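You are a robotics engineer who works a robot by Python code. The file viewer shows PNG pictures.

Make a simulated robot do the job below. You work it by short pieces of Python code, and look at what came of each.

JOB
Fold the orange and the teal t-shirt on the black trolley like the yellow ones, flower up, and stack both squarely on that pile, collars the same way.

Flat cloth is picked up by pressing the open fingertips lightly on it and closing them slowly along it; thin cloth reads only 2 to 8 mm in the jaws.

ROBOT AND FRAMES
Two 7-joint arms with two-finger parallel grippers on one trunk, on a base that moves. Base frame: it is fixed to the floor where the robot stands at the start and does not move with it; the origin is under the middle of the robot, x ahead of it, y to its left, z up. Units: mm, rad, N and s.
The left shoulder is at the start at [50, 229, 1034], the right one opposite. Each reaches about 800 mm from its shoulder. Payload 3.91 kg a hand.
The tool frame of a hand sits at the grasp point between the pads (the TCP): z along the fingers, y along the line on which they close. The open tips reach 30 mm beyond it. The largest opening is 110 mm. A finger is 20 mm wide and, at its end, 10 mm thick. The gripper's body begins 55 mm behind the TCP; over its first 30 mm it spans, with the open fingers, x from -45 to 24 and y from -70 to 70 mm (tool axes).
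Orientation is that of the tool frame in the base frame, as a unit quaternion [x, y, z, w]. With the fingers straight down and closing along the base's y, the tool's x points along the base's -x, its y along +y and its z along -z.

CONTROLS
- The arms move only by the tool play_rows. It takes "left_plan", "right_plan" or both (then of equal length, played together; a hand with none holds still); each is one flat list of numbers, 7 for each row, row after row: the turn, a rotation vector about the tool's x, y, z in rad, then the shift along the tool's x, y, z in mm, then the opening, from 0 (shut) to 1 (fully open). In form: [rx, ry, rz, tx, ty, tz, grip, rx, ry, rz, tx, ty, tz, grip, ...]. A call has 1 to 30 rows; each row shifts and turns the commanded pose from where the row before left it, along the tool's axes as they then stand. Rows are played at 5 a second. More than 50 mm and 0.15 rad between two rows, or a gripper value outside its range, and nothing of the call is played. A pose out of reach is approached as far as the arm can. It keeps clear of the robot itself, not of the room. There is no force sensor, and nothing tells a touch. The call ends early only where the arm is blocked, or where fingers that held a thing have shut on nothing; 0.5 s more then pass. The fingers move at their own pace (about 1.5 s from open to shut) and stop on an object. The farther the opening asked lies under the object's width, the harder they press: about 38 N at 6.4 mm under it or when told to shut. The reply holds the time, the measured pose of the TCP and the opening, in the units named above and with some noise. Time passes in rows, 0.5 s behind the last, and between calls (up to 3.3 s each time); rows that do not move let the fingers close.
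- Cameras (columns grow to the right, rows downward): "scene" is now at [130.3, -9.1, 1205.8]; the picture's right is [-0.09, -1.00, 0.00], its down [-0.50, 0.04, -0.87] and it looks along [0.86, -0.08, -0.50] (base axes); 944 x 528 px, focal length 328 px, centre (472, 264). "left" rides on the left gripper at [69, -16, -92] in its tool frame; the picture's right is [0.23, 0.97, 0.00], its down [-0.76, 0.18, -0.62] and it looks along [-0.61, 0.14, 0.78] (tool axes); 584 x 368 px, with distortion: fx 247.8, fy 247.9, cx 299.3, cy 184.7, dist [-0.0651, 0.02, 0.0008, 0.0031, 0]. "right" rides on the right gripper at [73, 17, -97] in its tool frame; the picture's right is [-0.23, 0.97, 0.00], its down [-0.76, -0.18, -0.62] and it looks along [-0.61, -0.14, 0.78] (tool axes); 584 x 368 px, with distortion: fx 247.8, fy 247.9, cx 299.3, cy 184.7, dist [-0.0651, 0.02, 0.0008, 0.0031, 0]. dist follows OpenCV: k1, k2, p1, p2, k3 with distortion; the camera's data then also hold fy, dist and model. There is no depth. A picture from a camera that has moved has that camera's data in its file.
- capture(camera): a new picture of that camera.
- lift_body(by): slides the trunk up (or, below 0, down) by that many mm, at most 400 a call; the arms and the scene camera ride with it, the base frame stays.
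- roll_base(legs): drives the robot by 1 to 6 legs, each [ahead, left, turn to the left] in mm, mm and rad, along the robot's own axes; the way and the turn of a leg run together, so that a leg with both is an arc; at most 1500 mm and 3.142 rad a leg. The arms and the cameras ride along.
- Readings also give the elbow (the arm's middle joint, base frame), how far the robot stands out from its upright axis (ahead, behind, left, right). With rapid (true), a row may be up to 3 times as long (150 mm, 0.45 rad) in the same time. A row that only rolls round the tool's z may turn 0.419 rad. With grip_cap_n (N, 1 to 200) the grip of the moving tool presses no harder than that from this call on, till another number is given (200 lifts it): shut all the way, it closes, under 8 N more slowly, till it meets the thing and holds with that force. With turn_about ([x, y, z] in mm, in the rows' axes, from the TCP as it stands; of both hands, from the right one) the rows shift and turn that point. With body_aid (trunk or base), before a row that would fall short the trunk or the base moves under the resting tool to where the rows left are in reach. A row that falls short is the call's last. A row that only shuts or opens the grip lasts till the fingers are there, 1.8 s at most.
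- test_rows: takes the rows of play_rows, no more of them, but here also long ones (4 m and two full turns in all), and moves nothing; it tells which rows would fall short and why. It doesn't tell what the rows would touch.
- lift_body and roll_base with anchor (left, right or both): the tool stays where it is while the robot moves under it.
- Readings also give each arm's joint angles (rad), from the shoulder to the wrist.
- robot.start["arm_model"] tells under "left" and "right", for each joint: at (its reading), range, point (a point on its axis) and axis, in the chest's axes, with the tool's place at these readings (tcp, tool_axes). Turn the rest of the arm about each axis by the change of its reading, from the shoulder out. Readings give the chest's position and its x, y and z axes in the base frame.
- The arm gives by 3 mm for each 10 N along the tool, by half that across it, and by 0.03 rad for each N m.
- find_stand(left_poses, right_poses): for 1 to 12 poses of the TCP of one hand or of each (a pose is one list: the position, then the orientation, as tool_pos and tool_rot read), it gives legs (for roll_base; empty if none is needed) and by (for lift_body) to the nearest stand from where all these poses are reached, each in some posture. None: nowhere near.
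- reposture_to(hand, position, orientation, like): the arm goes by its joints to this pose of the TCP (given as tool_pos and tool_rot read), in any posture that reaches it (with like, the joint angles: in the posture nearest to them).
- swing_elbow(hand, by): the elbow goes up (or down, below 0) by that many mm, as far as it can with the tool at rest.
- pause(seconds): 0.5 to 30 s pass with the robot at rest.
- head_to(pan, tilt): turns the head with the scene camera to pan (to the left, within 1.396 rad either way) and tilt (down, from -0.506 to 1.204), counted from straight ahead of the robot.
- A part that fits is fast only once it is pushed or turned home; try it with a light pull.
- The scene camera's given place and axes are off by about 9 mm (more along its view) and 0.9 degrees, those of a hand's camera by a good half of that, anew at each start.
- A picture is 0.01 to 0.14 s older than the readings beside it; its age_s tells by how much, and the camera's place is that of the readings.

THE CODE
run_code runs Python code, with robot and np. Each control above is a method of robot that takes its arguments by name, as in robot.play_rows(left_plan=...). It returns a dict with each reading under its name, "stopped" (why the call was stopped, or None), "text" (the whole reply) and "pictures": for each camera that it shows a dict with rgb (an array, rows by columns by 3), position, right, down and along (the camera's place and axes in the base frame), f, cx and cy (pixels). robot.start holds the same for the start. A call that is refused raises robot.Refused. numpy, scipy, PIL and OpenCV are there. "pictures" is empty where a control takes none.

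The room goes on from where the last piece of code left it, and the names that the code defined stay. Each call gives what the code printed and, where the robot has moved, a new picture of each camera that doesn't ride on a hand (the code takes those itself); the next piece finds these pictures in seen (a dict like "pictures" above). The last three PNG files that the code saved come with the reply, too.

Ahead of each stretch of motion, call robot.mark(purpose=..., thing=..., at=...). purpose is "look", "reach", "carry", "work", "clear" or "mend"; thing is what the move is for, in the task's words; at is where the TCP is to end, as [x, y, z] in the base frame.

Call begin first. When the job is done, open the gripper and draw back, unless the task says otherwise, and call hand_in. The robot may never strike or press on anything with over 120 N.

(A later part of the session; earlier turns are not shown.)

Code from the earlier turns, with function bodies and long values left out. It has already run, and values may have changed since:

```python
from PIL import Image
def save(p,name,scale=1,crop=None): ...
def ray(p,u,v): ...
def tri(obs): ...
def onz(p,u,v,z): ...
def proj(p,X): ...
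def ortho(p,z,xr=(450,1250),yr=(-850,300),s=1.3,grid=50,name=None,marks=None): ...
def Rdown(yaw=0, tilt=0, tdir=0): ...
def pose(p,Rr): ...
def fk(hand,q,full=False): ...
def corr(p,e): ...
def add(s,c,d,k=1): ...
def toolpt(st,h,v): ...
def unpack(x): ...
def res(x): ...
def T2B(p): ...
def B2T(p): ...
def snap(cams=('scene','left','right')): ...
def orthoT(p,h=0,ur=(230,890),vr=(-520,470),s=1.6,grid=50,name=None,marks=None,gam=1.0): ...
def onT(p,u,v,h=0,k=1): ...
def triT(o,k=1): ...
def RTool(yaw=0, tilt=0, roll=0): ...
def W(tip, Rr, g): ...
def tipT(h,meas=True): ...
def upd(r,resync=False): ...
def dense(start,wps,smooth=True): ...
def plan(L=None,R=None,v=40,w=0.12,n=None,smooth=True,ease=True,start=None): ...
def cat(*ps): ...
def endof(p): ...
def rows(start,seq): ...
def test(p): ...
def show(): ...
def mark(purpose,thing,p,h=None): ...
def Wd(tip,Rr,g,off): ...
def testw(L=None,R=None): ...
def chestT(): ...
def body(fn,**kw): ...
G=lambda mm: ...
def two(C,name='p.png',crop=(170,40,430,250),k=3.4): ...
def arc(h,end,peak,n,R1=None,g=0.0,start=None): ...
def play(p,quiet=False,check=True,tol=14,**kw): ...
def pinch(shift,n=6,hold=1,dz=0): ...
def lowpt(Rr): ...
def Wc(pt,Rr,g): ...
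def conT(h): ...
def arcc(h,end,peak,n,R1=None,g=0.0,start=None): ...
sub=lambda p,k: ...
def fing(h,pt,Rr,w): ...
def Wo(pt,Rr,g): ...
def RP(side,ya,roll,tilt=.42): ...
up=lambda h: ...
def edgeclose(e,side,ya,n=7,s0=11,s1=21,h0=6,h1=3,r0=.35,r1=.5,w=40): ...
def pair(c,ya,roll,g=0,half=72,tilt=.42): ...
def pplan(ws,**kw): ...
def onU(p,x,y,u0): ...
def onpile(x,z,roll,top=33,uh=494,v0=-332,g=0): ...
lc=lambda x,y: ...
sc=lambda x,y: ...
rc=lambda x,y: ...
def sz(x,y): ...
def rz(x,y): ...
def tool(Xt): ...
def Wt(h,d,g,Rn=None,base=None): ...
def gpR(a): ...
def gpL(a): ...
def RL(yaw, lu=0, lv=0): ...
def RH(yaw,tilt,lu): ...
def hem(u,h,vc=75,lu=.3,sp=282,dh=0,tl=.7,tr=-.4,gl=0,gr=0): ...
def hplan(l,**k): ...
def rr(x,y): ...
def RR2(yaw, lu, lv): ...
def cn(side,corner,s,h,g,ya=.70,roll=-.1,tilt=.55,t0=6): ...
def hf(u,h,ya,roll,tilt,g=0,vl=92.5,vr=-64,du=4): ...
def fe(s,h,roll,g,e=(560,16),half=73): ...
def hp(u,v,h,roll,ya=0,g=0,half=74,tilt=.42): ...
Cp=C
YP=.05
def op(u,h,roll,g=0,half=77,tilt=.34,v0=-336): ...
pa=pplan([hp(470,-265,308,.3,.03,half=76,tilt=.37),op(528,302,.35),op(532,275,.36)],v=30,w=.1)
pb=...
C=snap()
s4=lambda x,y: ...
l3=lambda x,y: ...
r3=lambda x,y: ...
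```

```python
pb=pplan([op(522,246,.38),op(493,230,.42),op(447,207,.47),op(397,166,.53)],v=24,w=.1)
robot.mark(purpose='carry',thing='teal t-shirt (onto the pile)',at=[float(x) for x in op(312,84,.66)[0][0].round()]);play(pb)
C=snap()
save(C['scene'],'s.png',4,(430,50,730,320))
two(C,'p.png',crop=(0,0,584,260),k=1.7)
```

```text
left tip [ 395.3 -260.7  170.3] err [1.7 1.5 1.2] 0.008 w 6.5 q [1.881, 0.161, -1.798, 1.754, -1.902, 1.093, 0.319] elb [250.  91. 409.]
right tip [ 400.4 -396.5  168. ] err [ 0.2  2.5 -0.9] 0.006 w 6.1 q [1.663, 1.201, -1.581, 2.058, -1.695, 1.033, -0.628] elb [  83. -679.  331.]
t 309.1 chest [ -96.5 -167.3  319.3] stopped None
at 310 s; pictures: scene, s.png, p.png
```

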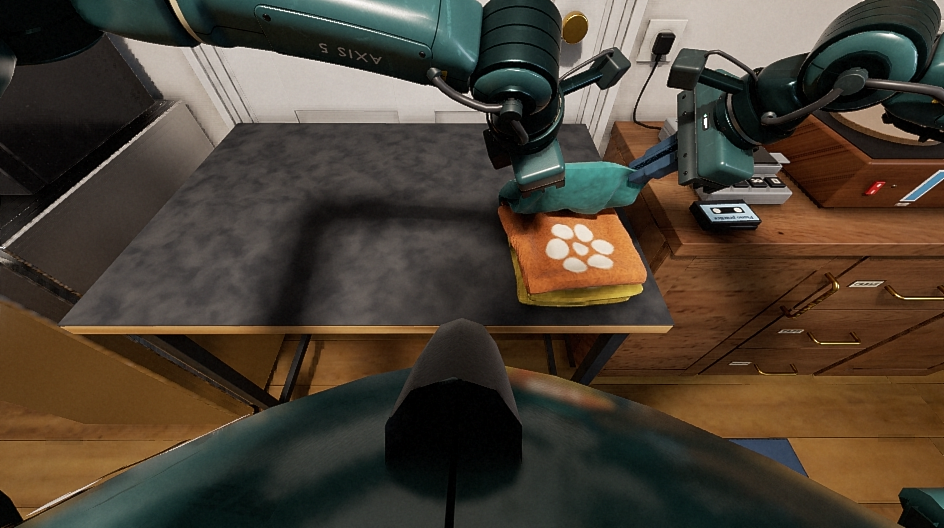

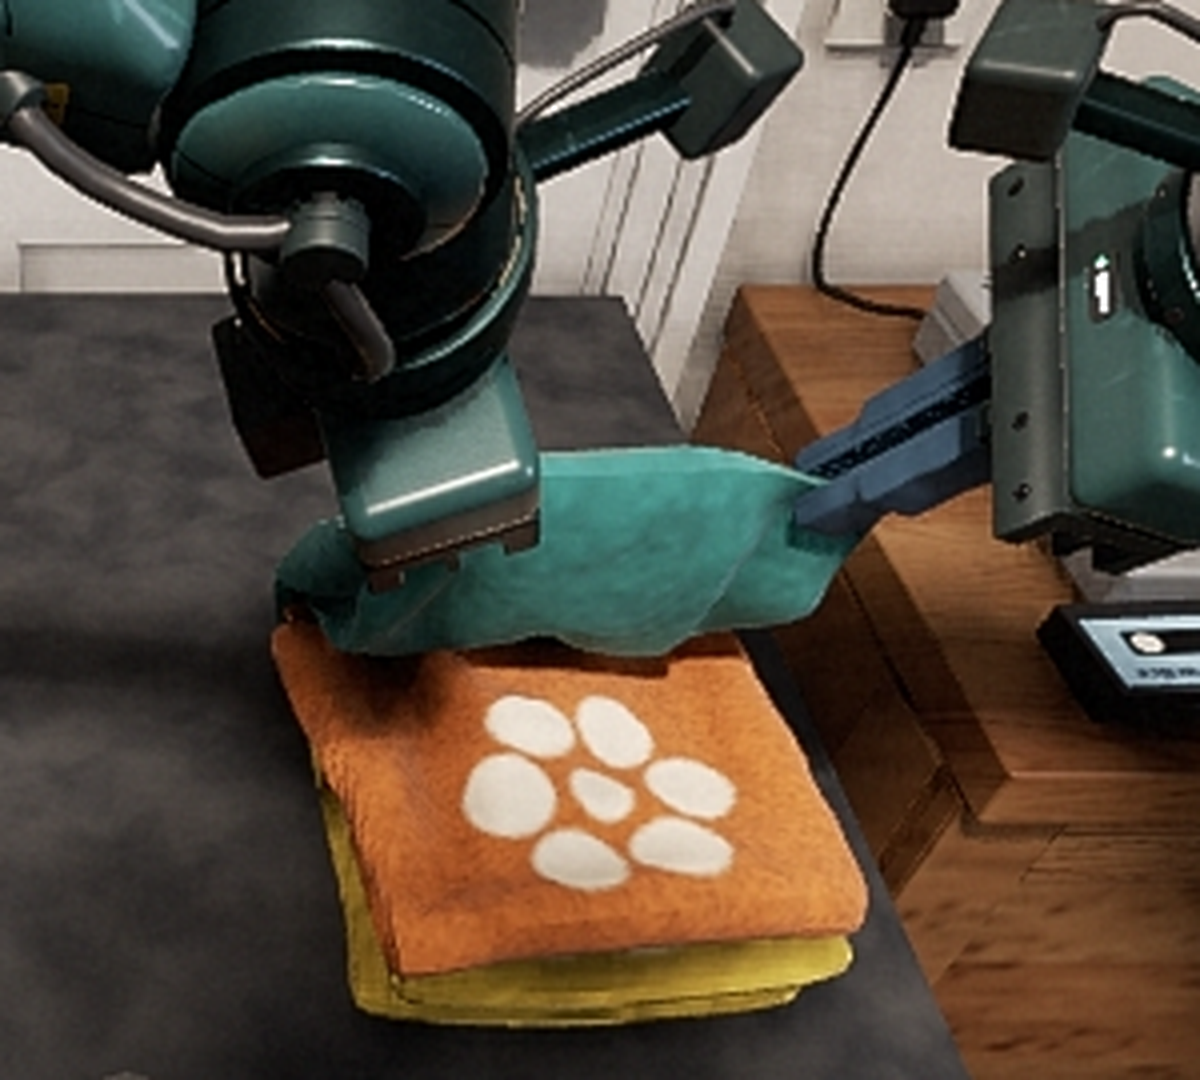

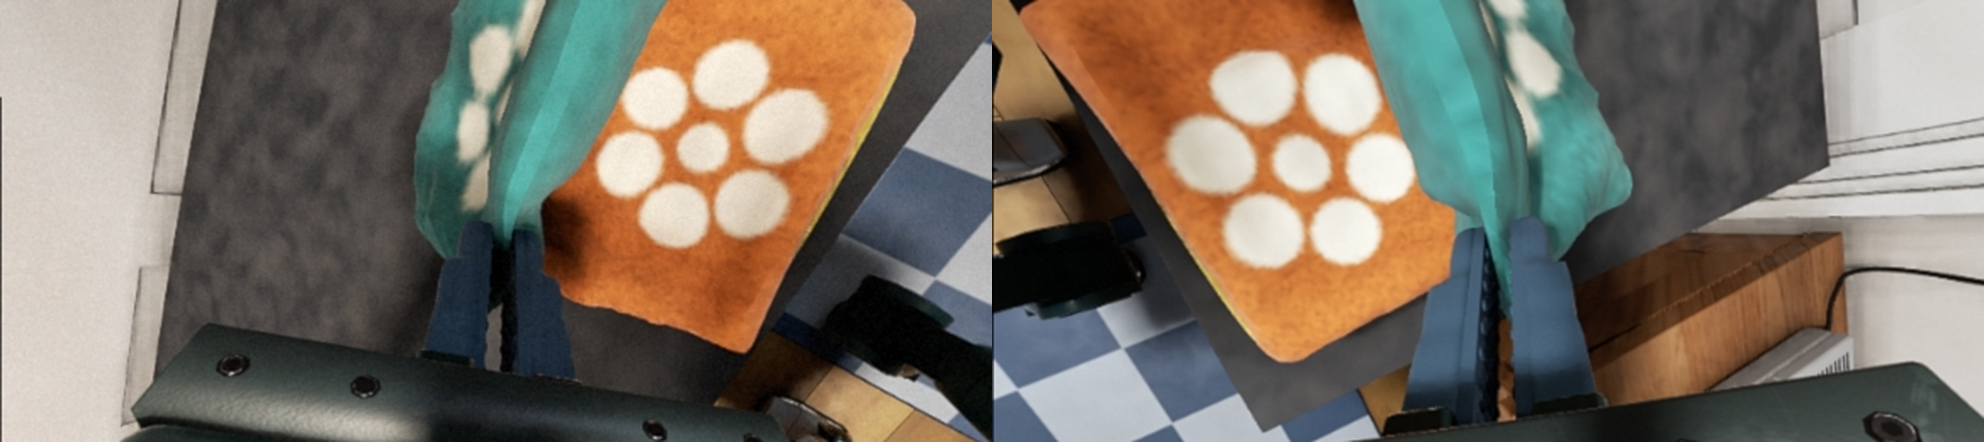

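```python
pb=pplan([op(352,122,.6),op(315,86,.66)],v=22,w=.1)
mark('carry','teal t-shirt (onto the pile)',pb,'left');play(pb)
C=snap()
save(C['scene'],'s.png',4,(430,80,730,350))
two(C,'p.png',crop=(60,0,520,260),k=2.1)
a=orthoT(C['left'],h=88,ur=(250,560),vr=(-470,-190),s=3.2,grid=25)
b=orthoT(C['right'],h=88,ur=(250,560),vr=(-470,-190),s=3.2,grid=25)
Image.fromarray(np.hstack([np.array(a),np.array(b)])).save('o.png')
```

```text
left tip [ 312.9 -266.8   90.7] err [ 1.3 -0.5  1.7] 0.011 w 6.5 q [1.784, 0.016, -1.946, 2.016, -2.307, 1.271, 0.845] elb [259.  47. 377.]
right tip [ 318.4 -400.9   87.5] err [ 0.2  1.9 -1.3] 0.011 w 6.1 q [1.421, 1.447, -1.7, 2.416, -2.269, 0.806, -0.297] elb [   9. -702.  307.]
t 312.4 chest [ -96.6 -167.4  318.6] stopped None
at 314 s; pictures: scene, s.png, p.png, o.png
```

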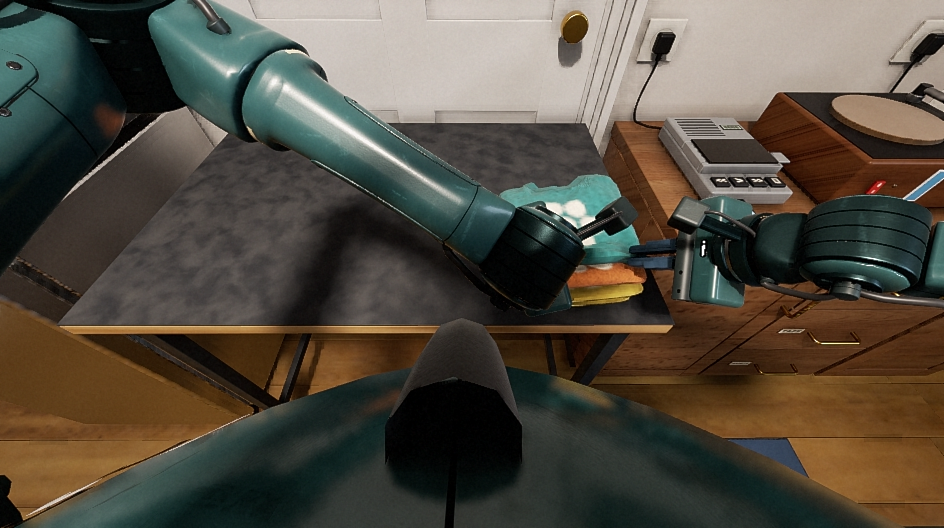

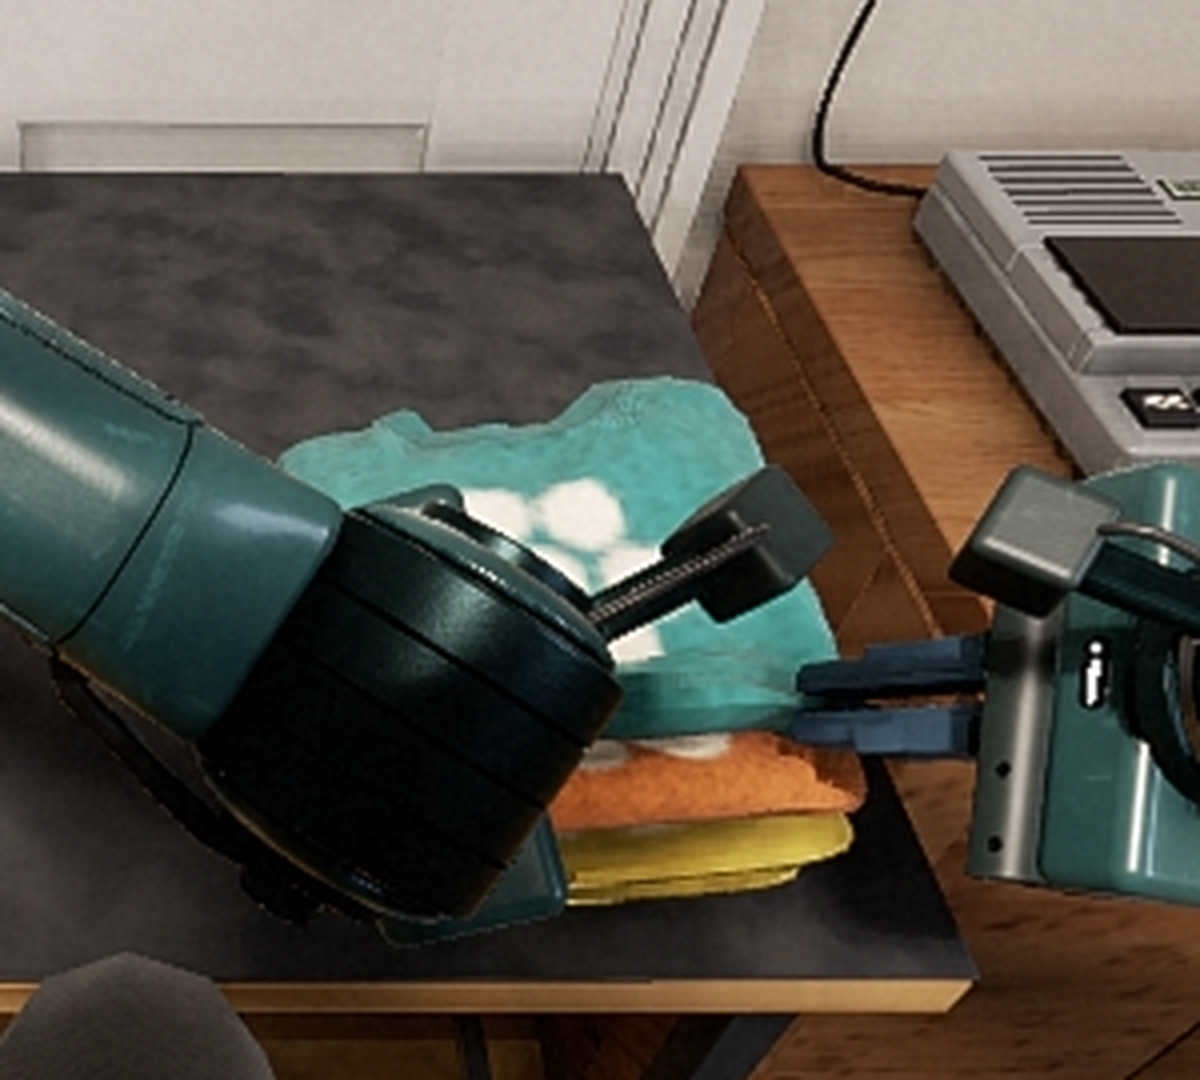

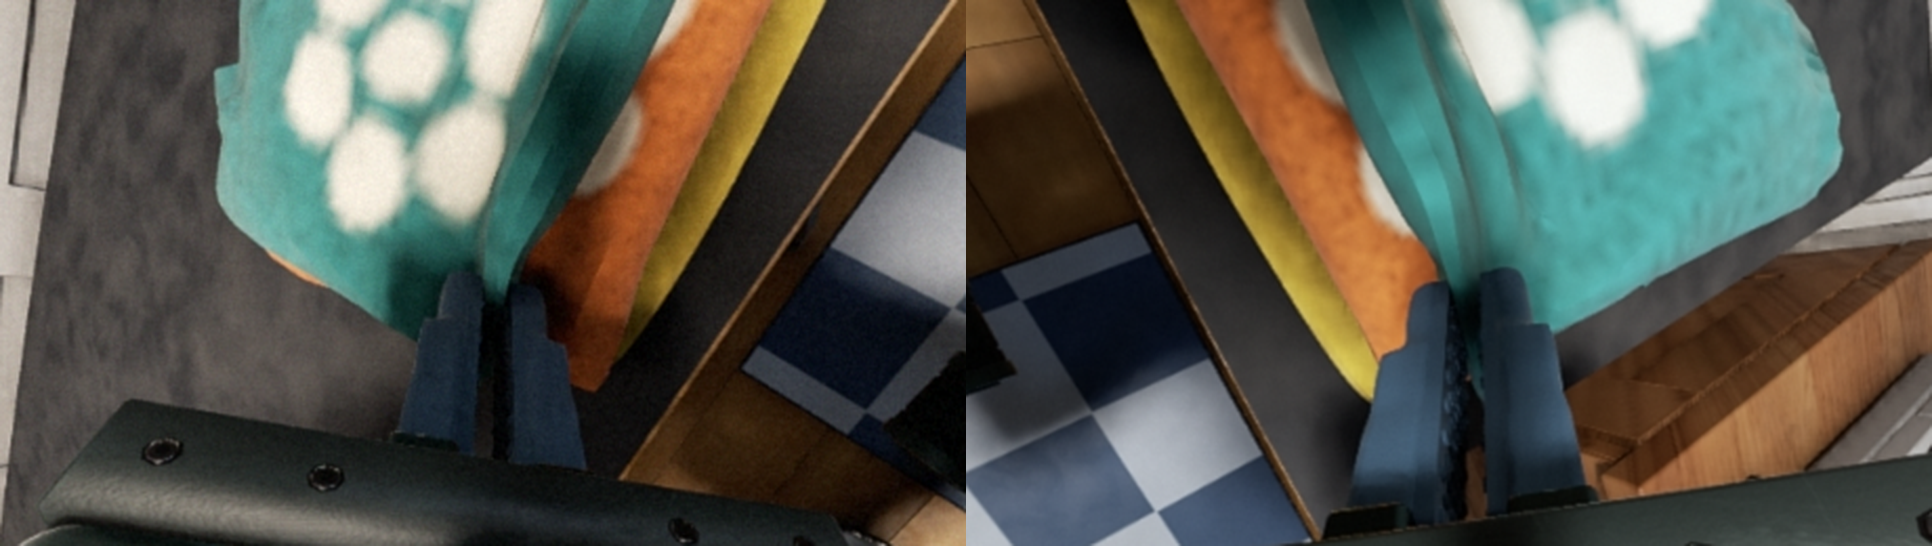

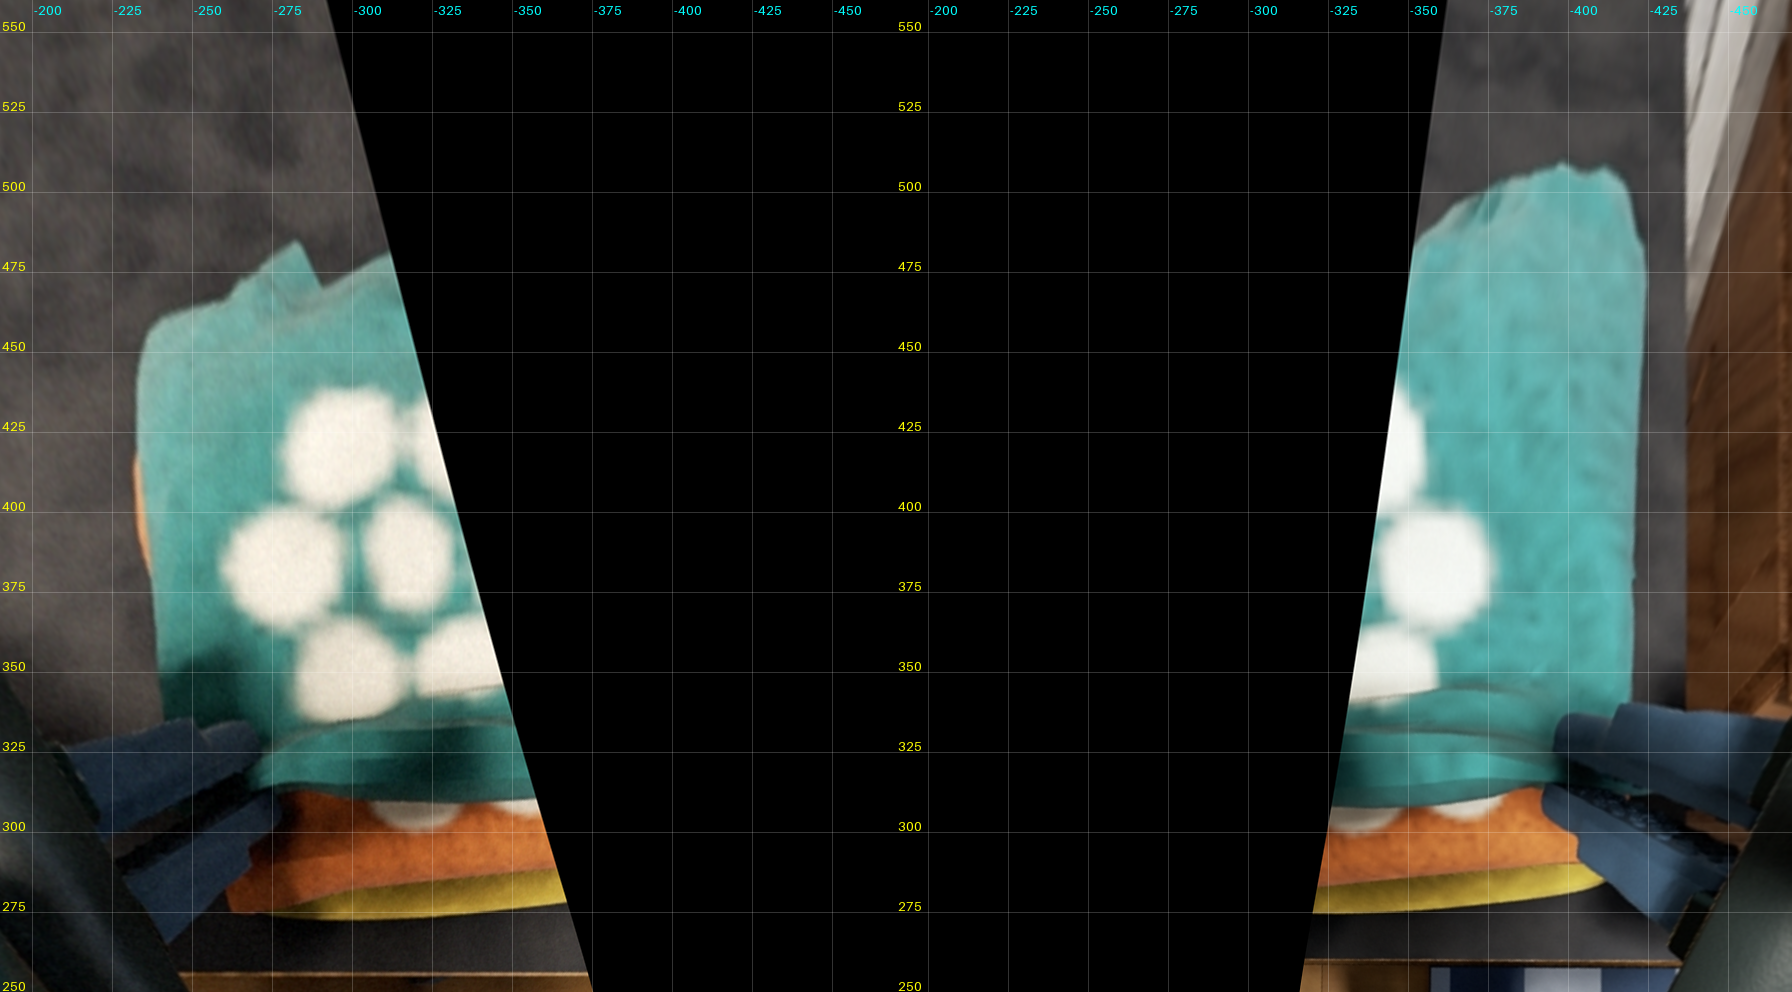

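```python
s4=lambda x,y:(C['scene'],430+x/4,80+y/4)
l2=lambda x,y:(C['left'],60+x/2.1,y/2.1)
r2=lambda x,y:(C['right'],60+(x-966)/2.1,y/2.1)
print('collar tip L',triT([s4(410,412),l2(218,68)]))
print('far-left petal',triT([s4(495,515),l2(319,90)]))
print('far-right petal',triT([s4(580,513),l2(345,-3)]),triT([s4(580,513),r2(1665,8)]))
print('shoulder R',triT([s4(722,390),r2(1840,165)]))
for h in (80,90,100): print(h,onT(C['left'],60+405/2.1,55/2.1,h))
print('orange nearL',onT(C['left'],60+598/2.1,390/2.1,55.6))
```

```text
collar tip L (array([ 508.6, -282.5,   72.3]), [0.6, 0.6])
far-left petal (array([ 402.2, -297.1,  102.7]), [0.7, 0.7])
far-right petal (array([ 386.5, -322.6,  117.5]), [0.6, 0.6]) (array([ 432.9, -342.1,   77.4]), [0.4, 0.4])
shoulder R (array([ 502.9, -416.7,   88.1]), [0.3, 0.3])
80 [ 394.8 -320.2   80. ]
90 [ 384.7 -318.9   90. ]
100 [ 374.5 -317.6  100. ]
orange nearL [ 281.3 -254.7   55.6]
at 314 s; pictures: none, as the robot has not moved
```

```python
pb=pplan([op(314,108,.66,v0=-337),op(308,108,.68,v0=-338),op(302,84,.72,v0=-338)],n=8)
mark('carry','teal t-shirt (onto the pile)',pb,'left');play(pb)
Cq=C;C=snap()
save(C['scene'],'s.png',4,(430,80,730,350))
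two(C,'p.png',crop=(60,0,520,260),k=2.1)
a=orthoT(C['left'],h=88,ur=(250,560),vr=(-470,-190),s=3.2,grid=25)
b=orthoT(C['right'],h=88,ur=(250,560),vr=(-470,-190),s=3.2,grid=25)
Image.fromarray(np.hstack([np.array(a),np.array(b)])).save('o.png')
```

```text
left tip [ 300.6 -269.6   88.6] err [ 2.  -0.7  1.5] 0.011 w 6.5 q [1.785, -0.047, -1.97, 2.04, -2.353, 1.353, 0.941] elb [257.  27. 377.]
right tip [ 305.2 -403.5   86.2] err [ 0.   2.  -0.7] 0.012 w 6.1 q [1.365, 1.503, -1.712, 2.482, -2.44, 0.775, -0.195] elb [  -8. -704.  308.]
t 317.1 chest [ -96.6 -167.4  318.7] stopped None
at 318 s; pictures: scene, s.png, p.png, o.png
```

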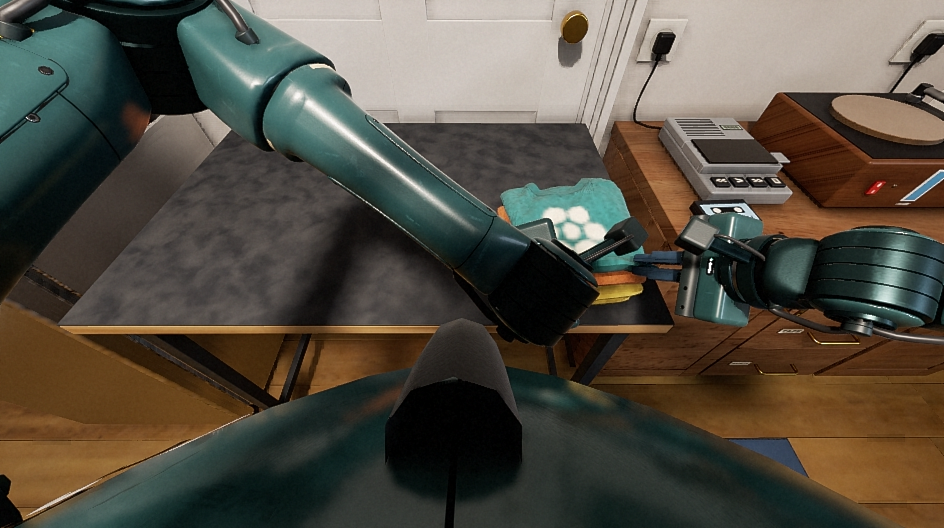

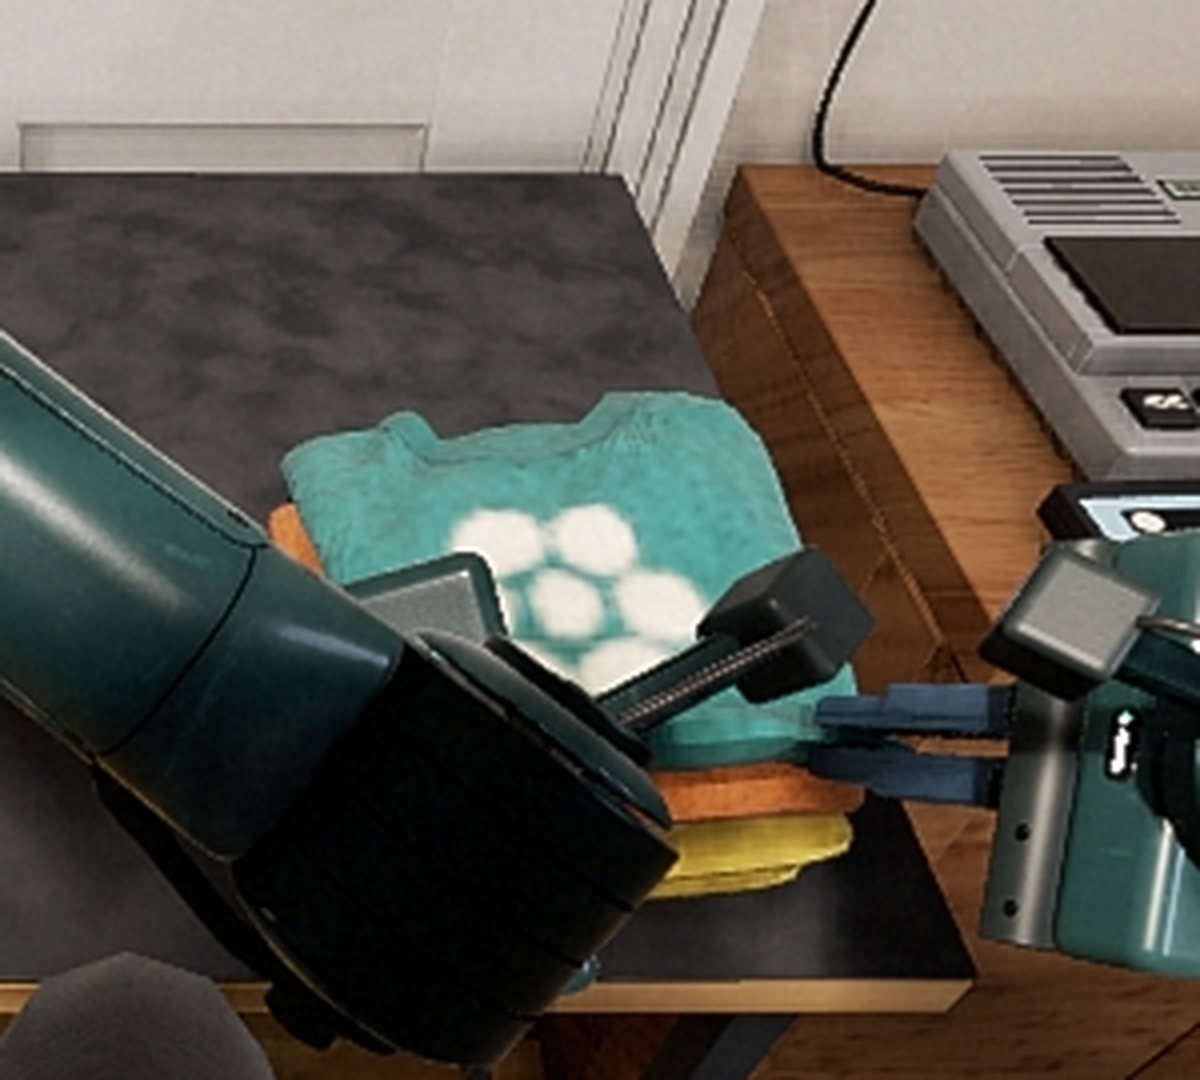

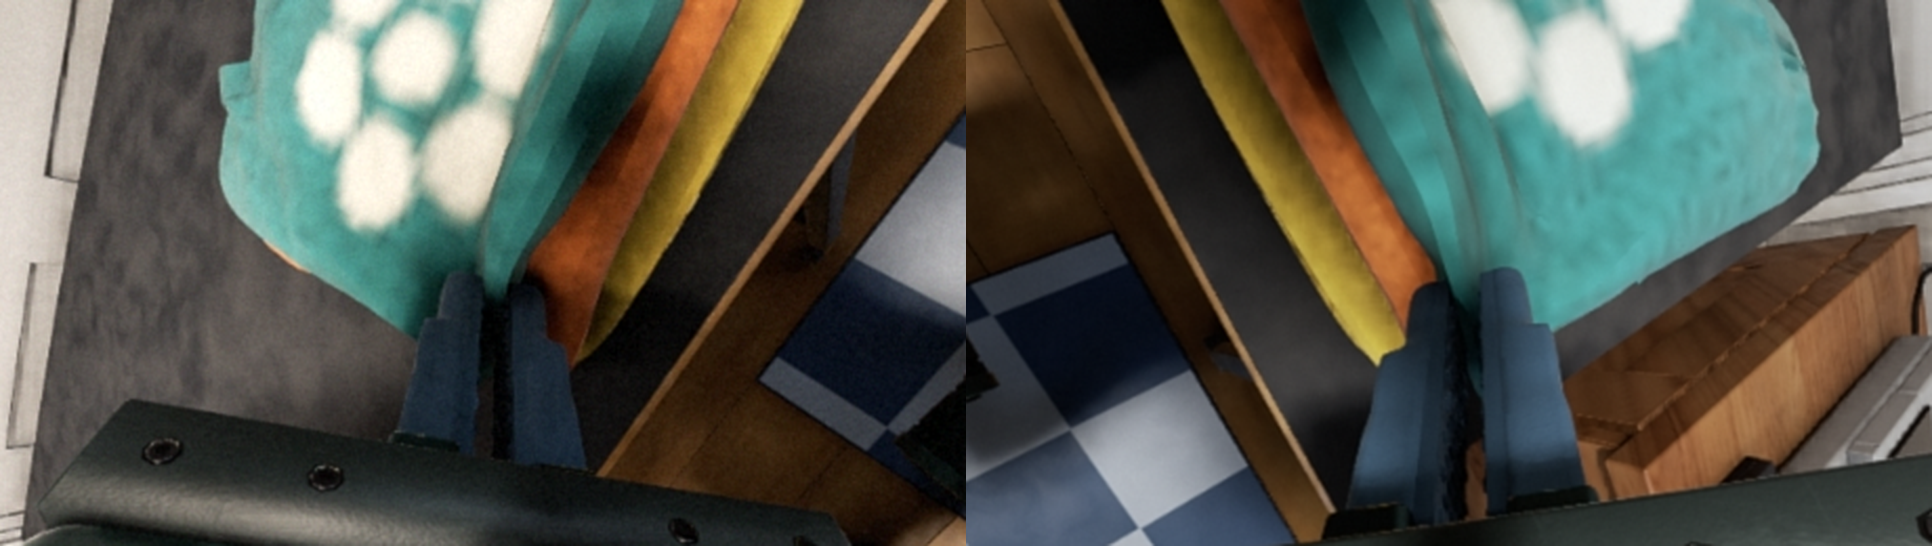

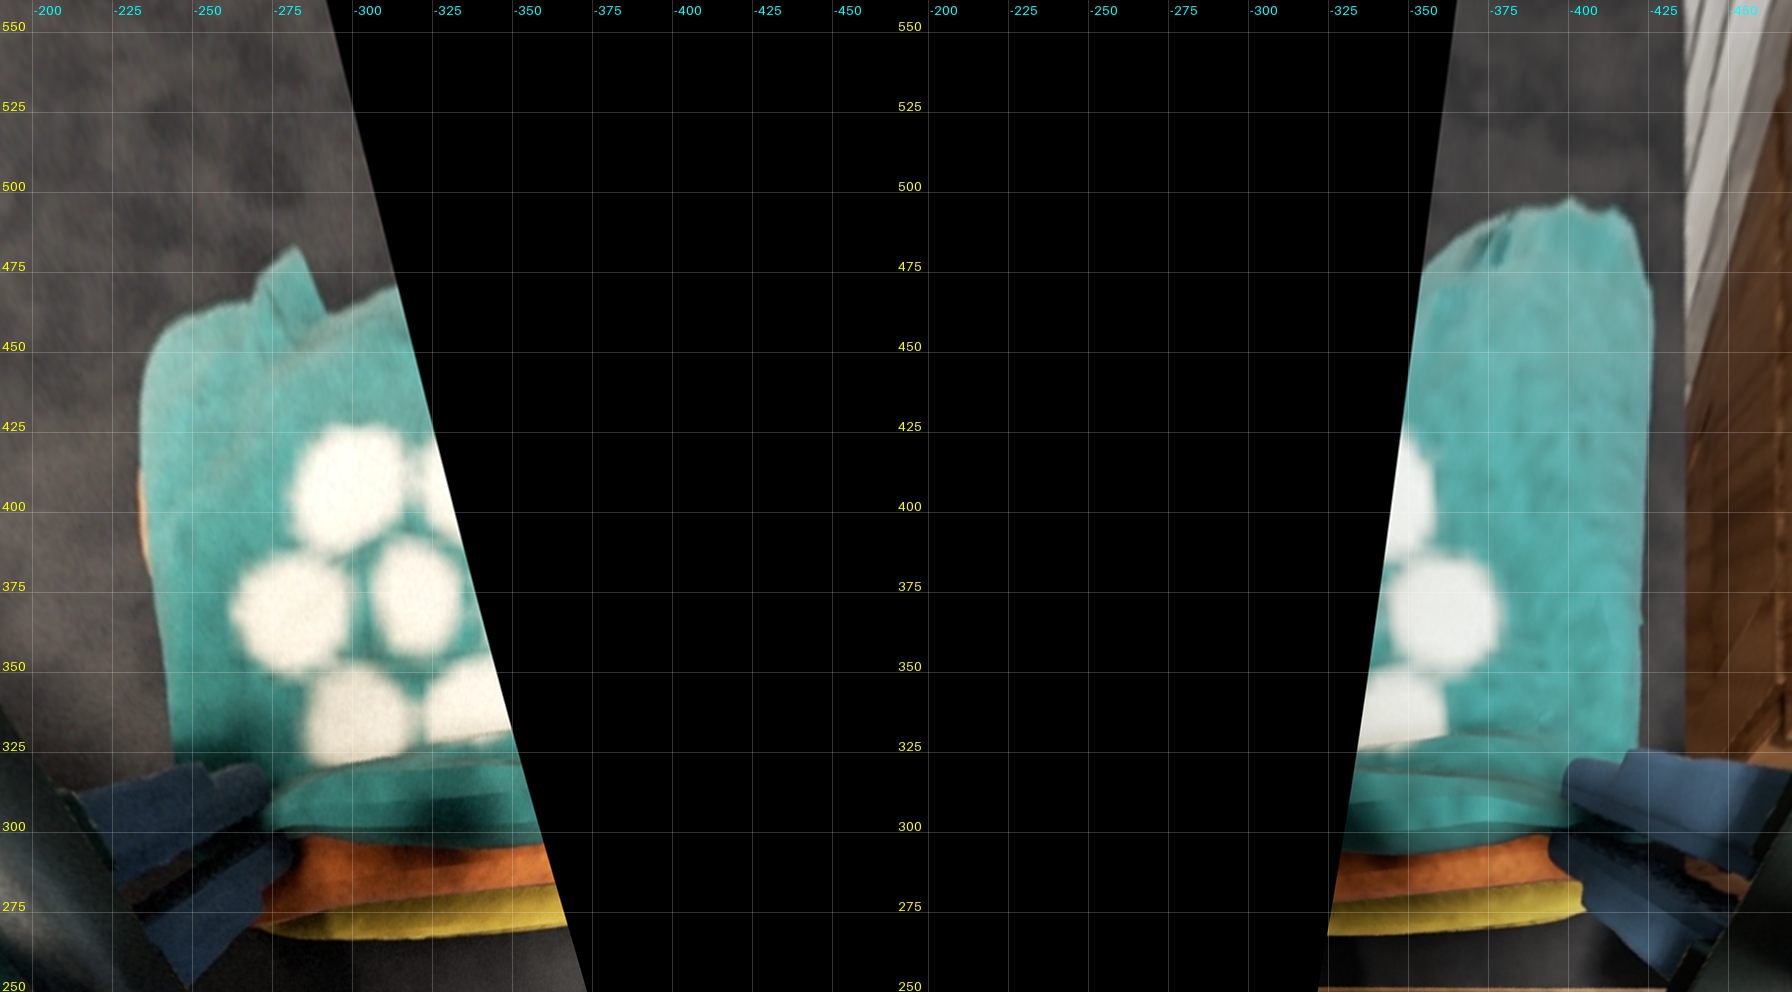

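```python
p1=pplan([op(305,87,.72,G(17),v0=-338),op(306,92,.68,G(28),half=78,v0=-338),op(300,106,.6,G(30),half=84,v0=-338)],n=5,ease=False)
fin=(W((340,-130,235),RP('L',0,.1,.4),G(60)),W((340,-500,235),RP('R',0,.1,.4),G(60)))
p2=pplan([op(300,150,.42,G(40),half=104,v0=-336,tilt=.38),fin],v=32,w=.12,start=endof(p1))
p=cat(p1,p2)
print(test(p))
mark('clear','teal t-shirt',p,'left');play(p)
C=snap()
save(C['scene'],'s.png',6,(460,150,700,330))
save(C['left'],'l.png',3)
save(C['right'],'r.png',3)
```

```text
every row is in reach
left tip [ 340.9 -128.7  235.5] err [0.9 1.5 0.4] 0.006 w 60.8 q [1.894, 0.648, -1.587, 1.859, -1.23, 1.251, -0.328] elb [200. 232. 402.]
right tip [ 340.8 -497.6  234.2] err [ 1.2  2.3 -0.8] 0.012 w 61.2 q [1.798, 1.29, -1.477, 1.716, -1.138, 1.602, -1.056] elb [  55. -689.  345.]
t 321.0 chest [ -96.5 -167.3  319.4] stopped None
at 321 s; pictures: scene, s.png, l.png, r.png
```

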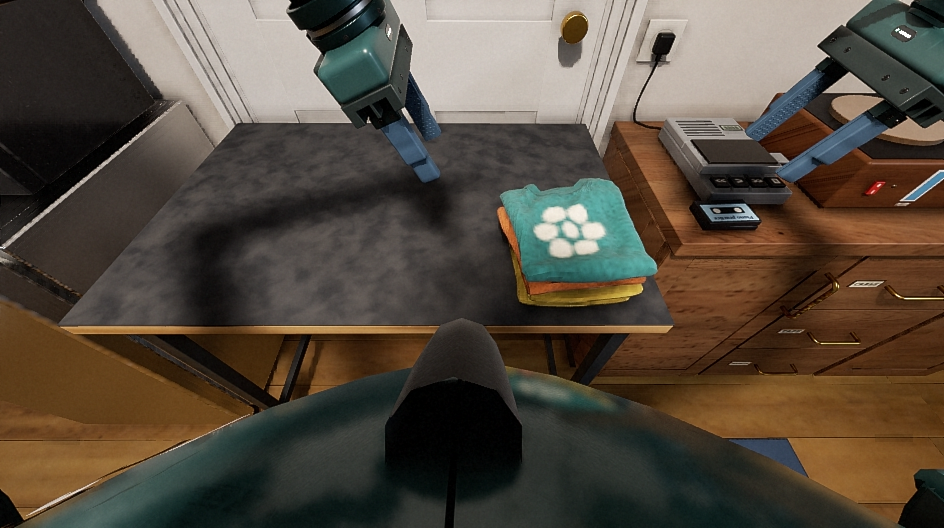

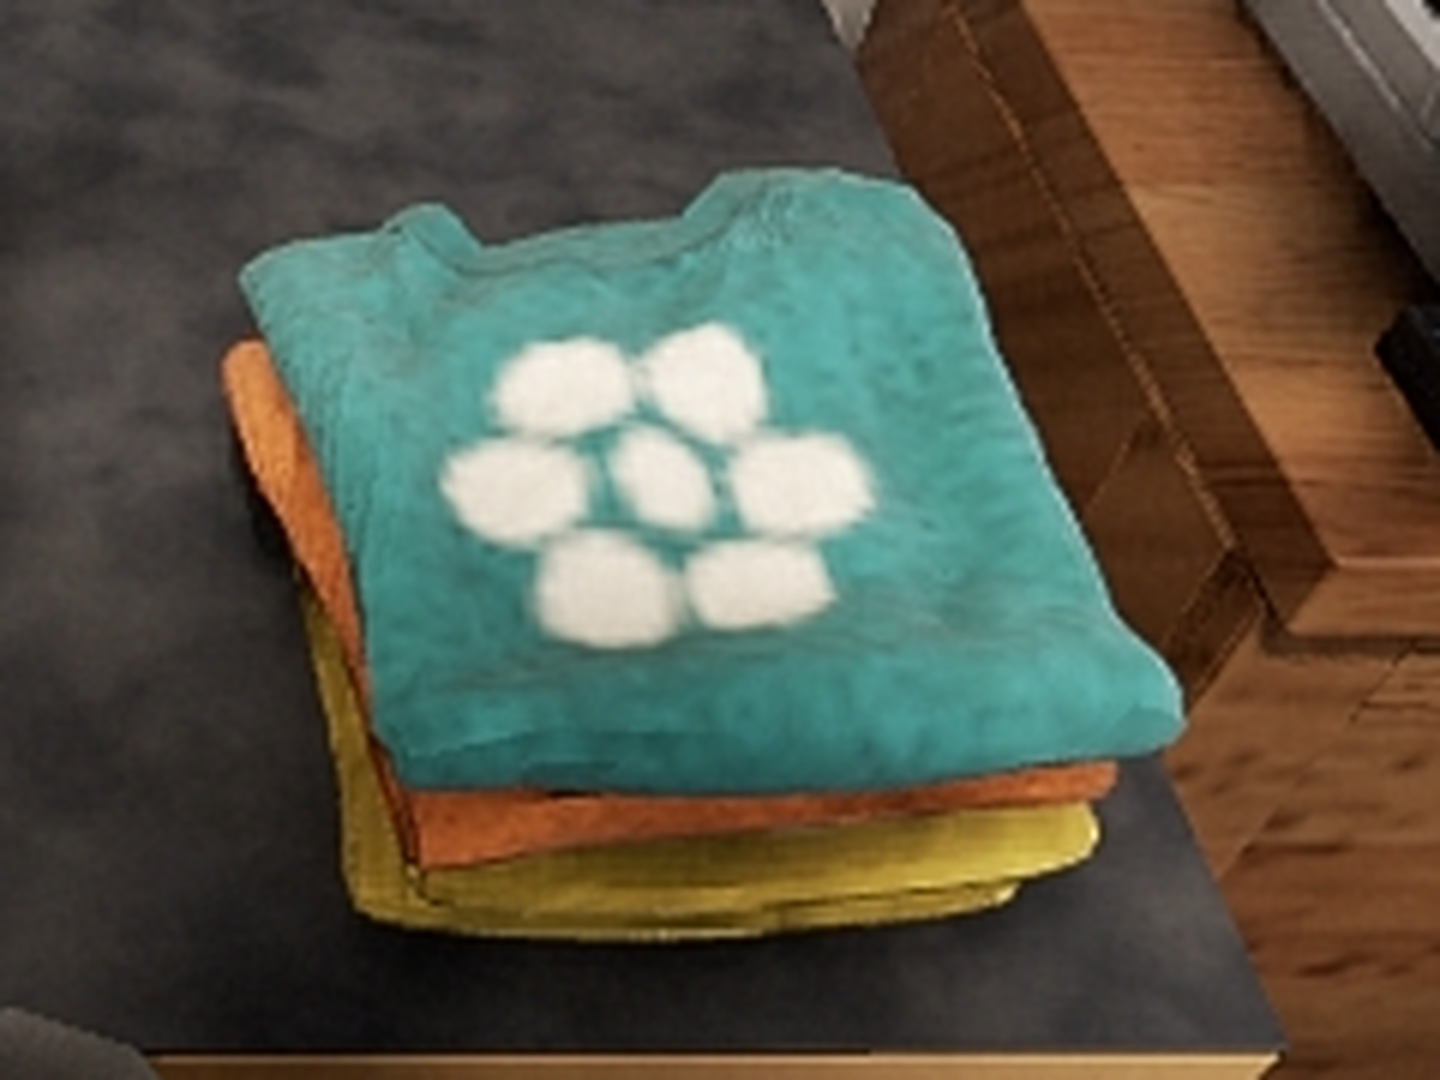

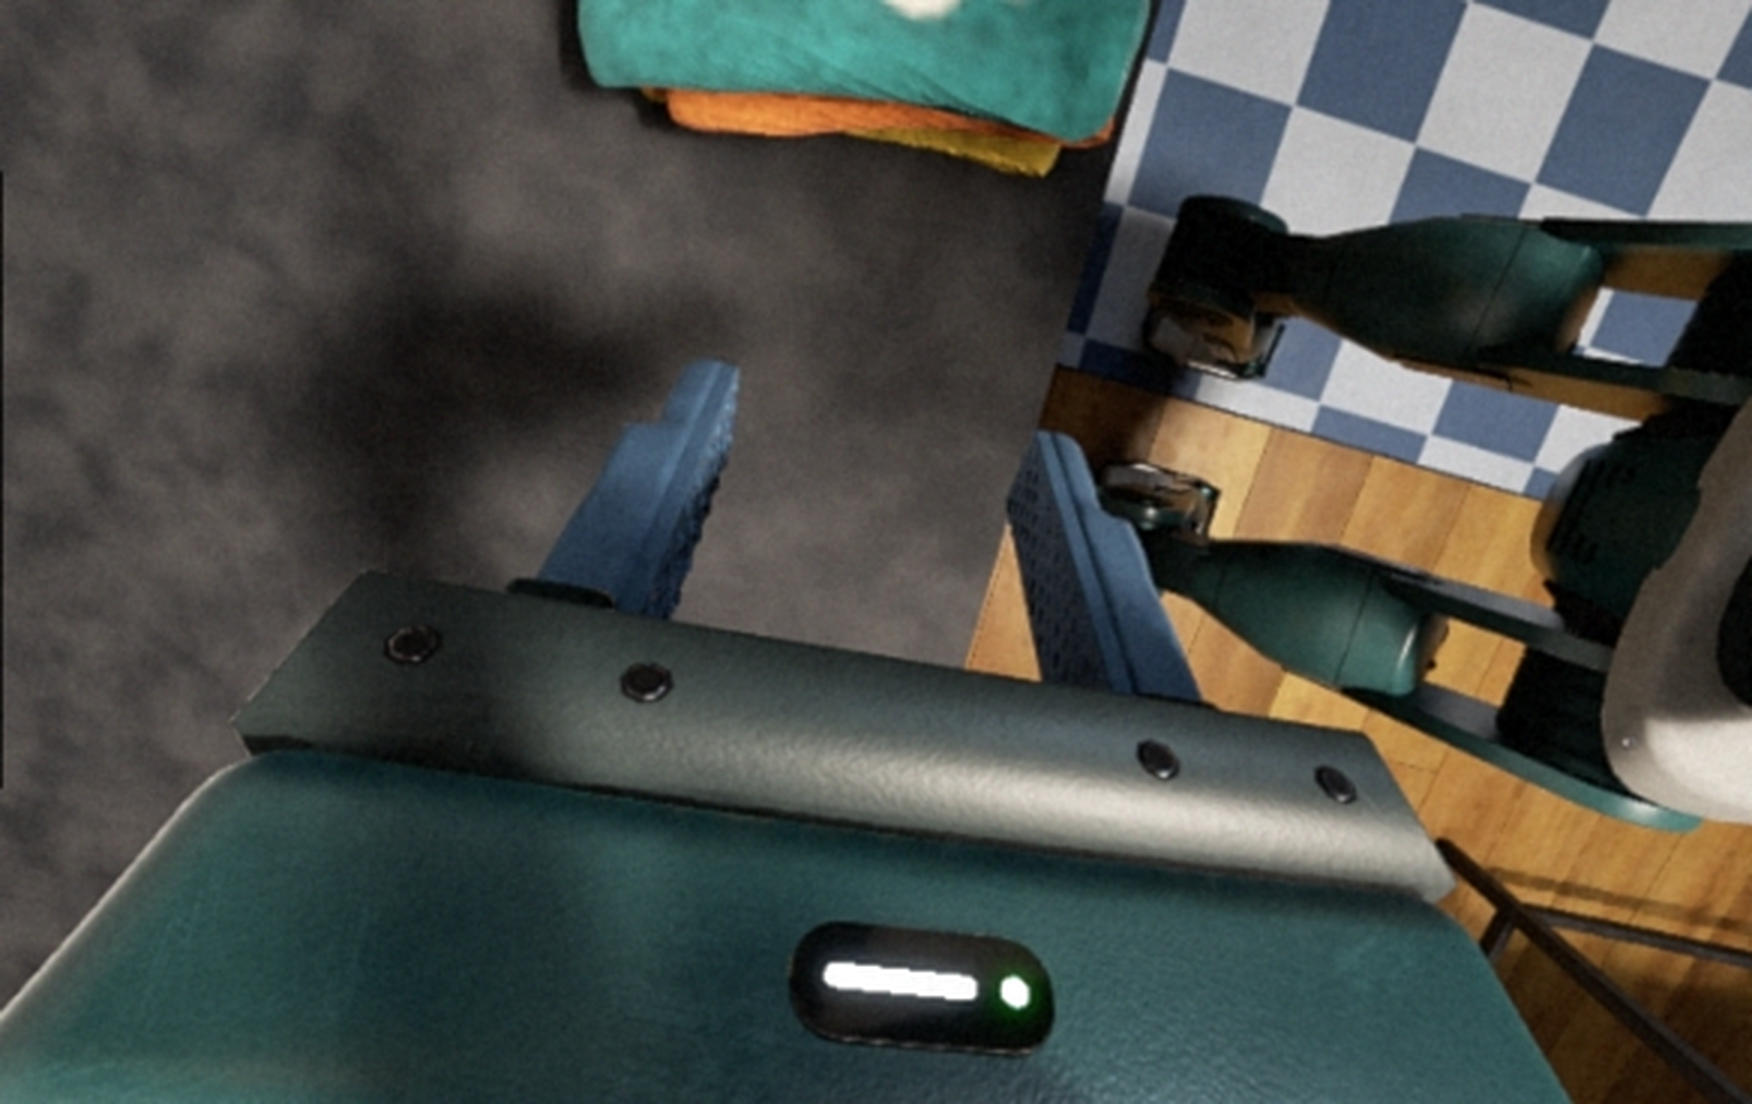

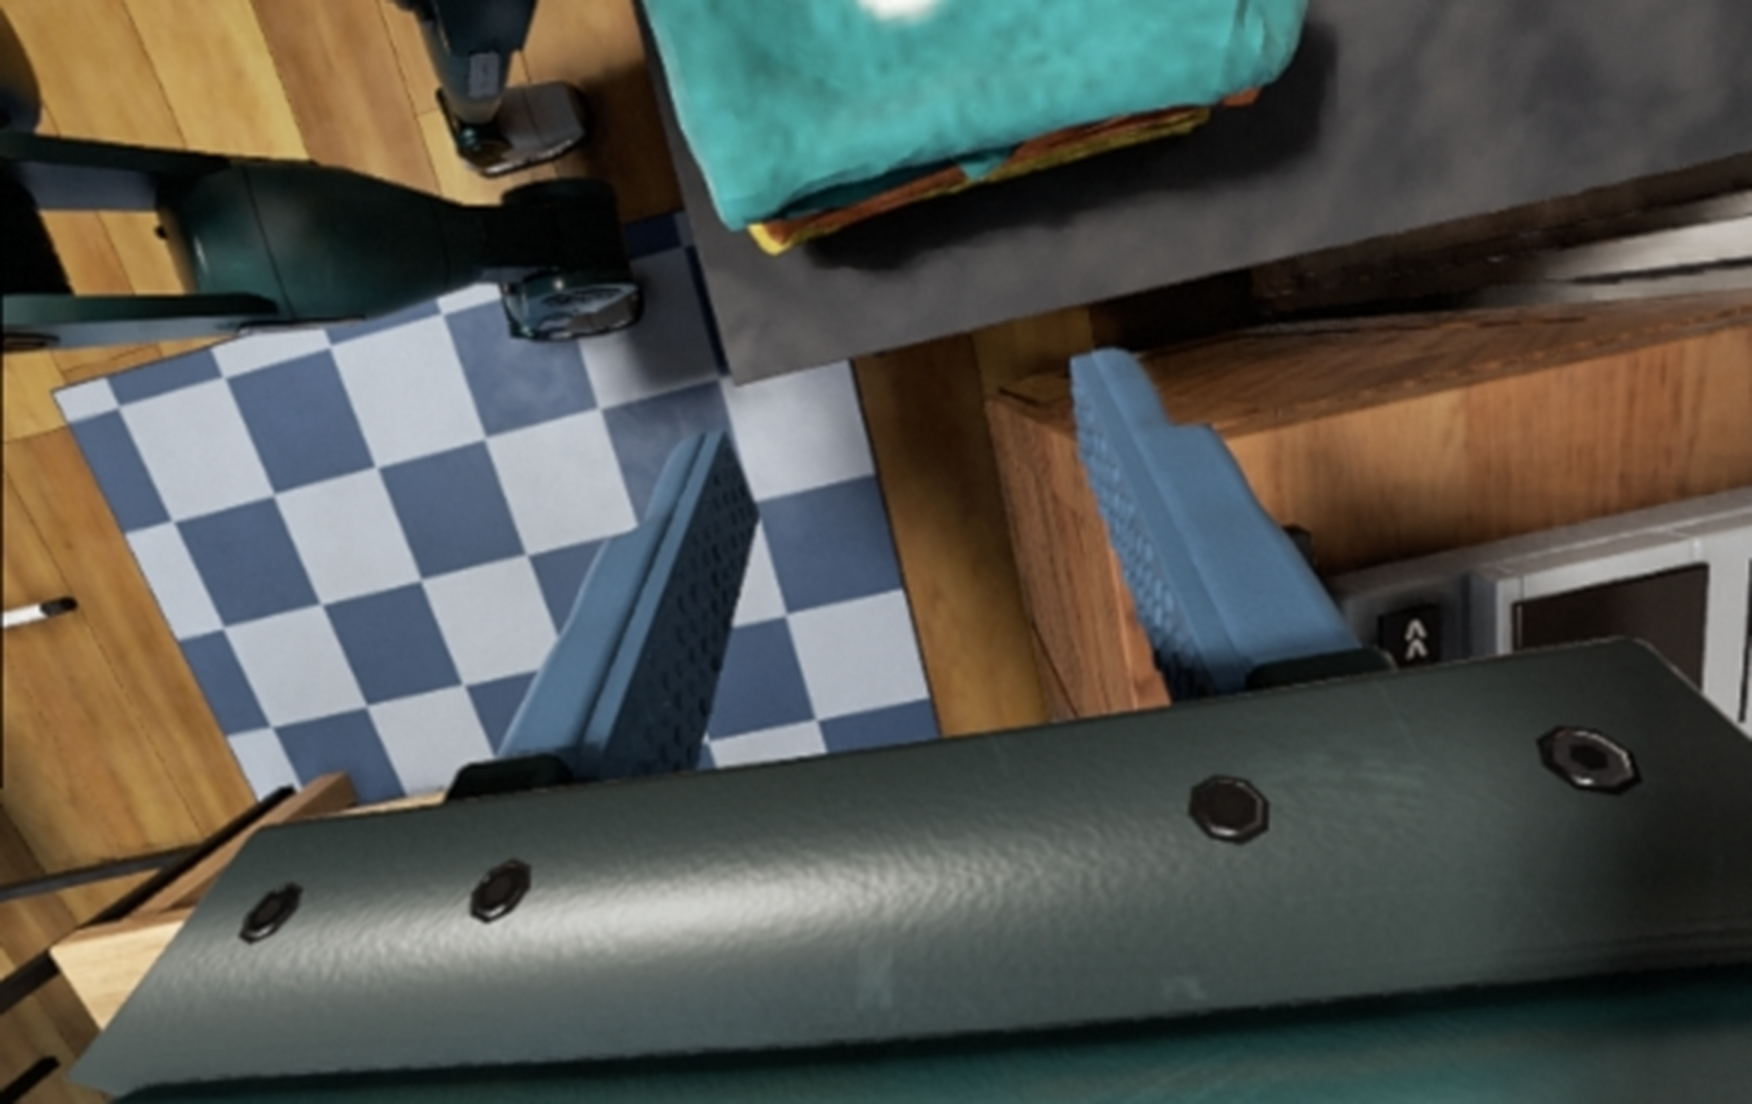

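```python
s6=lambda x,y:(C['scene'],460+x/6,150+y/6)
L3=lambda x,y:(C['left'],x/3,y/3);R3=lambda x,y:(C['right'],x/3,y/3)
print('teal nearL',triT([s6(395,770),L3(1085,138)]),'nearR',triT([s6(1182,728),R3(735,228)]))
print('teal farL',triT([s6(243,275),L3(600,85)]),'farR',triT([s6(930,205),R3(1275,80)]))
print('orange nearL',triT([s6(420,865),L3(1105,146)]),'orange shoulderL',triT([s6(225,360),L3(680,125)]))
print('yellow nearL',triT([s6(356,905),L3(1040,175)]),'yellow nearR',triT([s6(1098,840),R3(775,253)]))
print('flower',triT([s6(600,590),L3(915,-15)]),[onT(C['scene'],460+660/6,150+478/6,h) for h in (90,100)])
print('floor item',onT(C['right'],40/3,610/3,-800))
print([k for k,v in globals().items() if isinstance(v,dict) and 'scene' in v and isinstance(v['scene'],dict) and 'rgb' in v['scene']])
S0=robot.start['pictures'];print(list(S0))
save(S0['scene'],'s0.png',2)
save(C['scene'],'s.png',2)
```

```text
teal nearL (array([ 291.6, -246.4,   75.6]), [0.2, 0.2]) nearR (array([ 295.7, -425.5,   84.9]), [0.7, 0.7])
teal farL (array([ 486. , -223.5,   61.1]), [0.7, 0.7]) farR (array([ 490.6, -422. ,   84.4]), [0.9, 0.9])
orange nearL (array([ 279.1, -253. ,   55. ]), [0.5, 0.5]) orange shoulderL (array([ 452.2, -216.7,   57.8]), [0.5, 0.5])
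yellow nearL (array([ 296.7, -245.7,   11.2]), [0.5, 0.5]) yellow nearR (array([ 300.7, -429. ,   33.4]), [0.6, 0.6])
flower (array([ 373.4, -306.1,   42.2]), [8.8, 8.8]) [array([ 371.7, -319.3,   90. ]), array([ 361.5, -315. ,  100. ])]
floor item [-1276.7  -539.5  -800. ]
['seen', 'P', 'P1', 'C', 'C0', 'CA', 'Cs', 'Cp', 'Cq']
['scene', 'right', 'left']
at 321 s; pictures: s0.png, s.png
```

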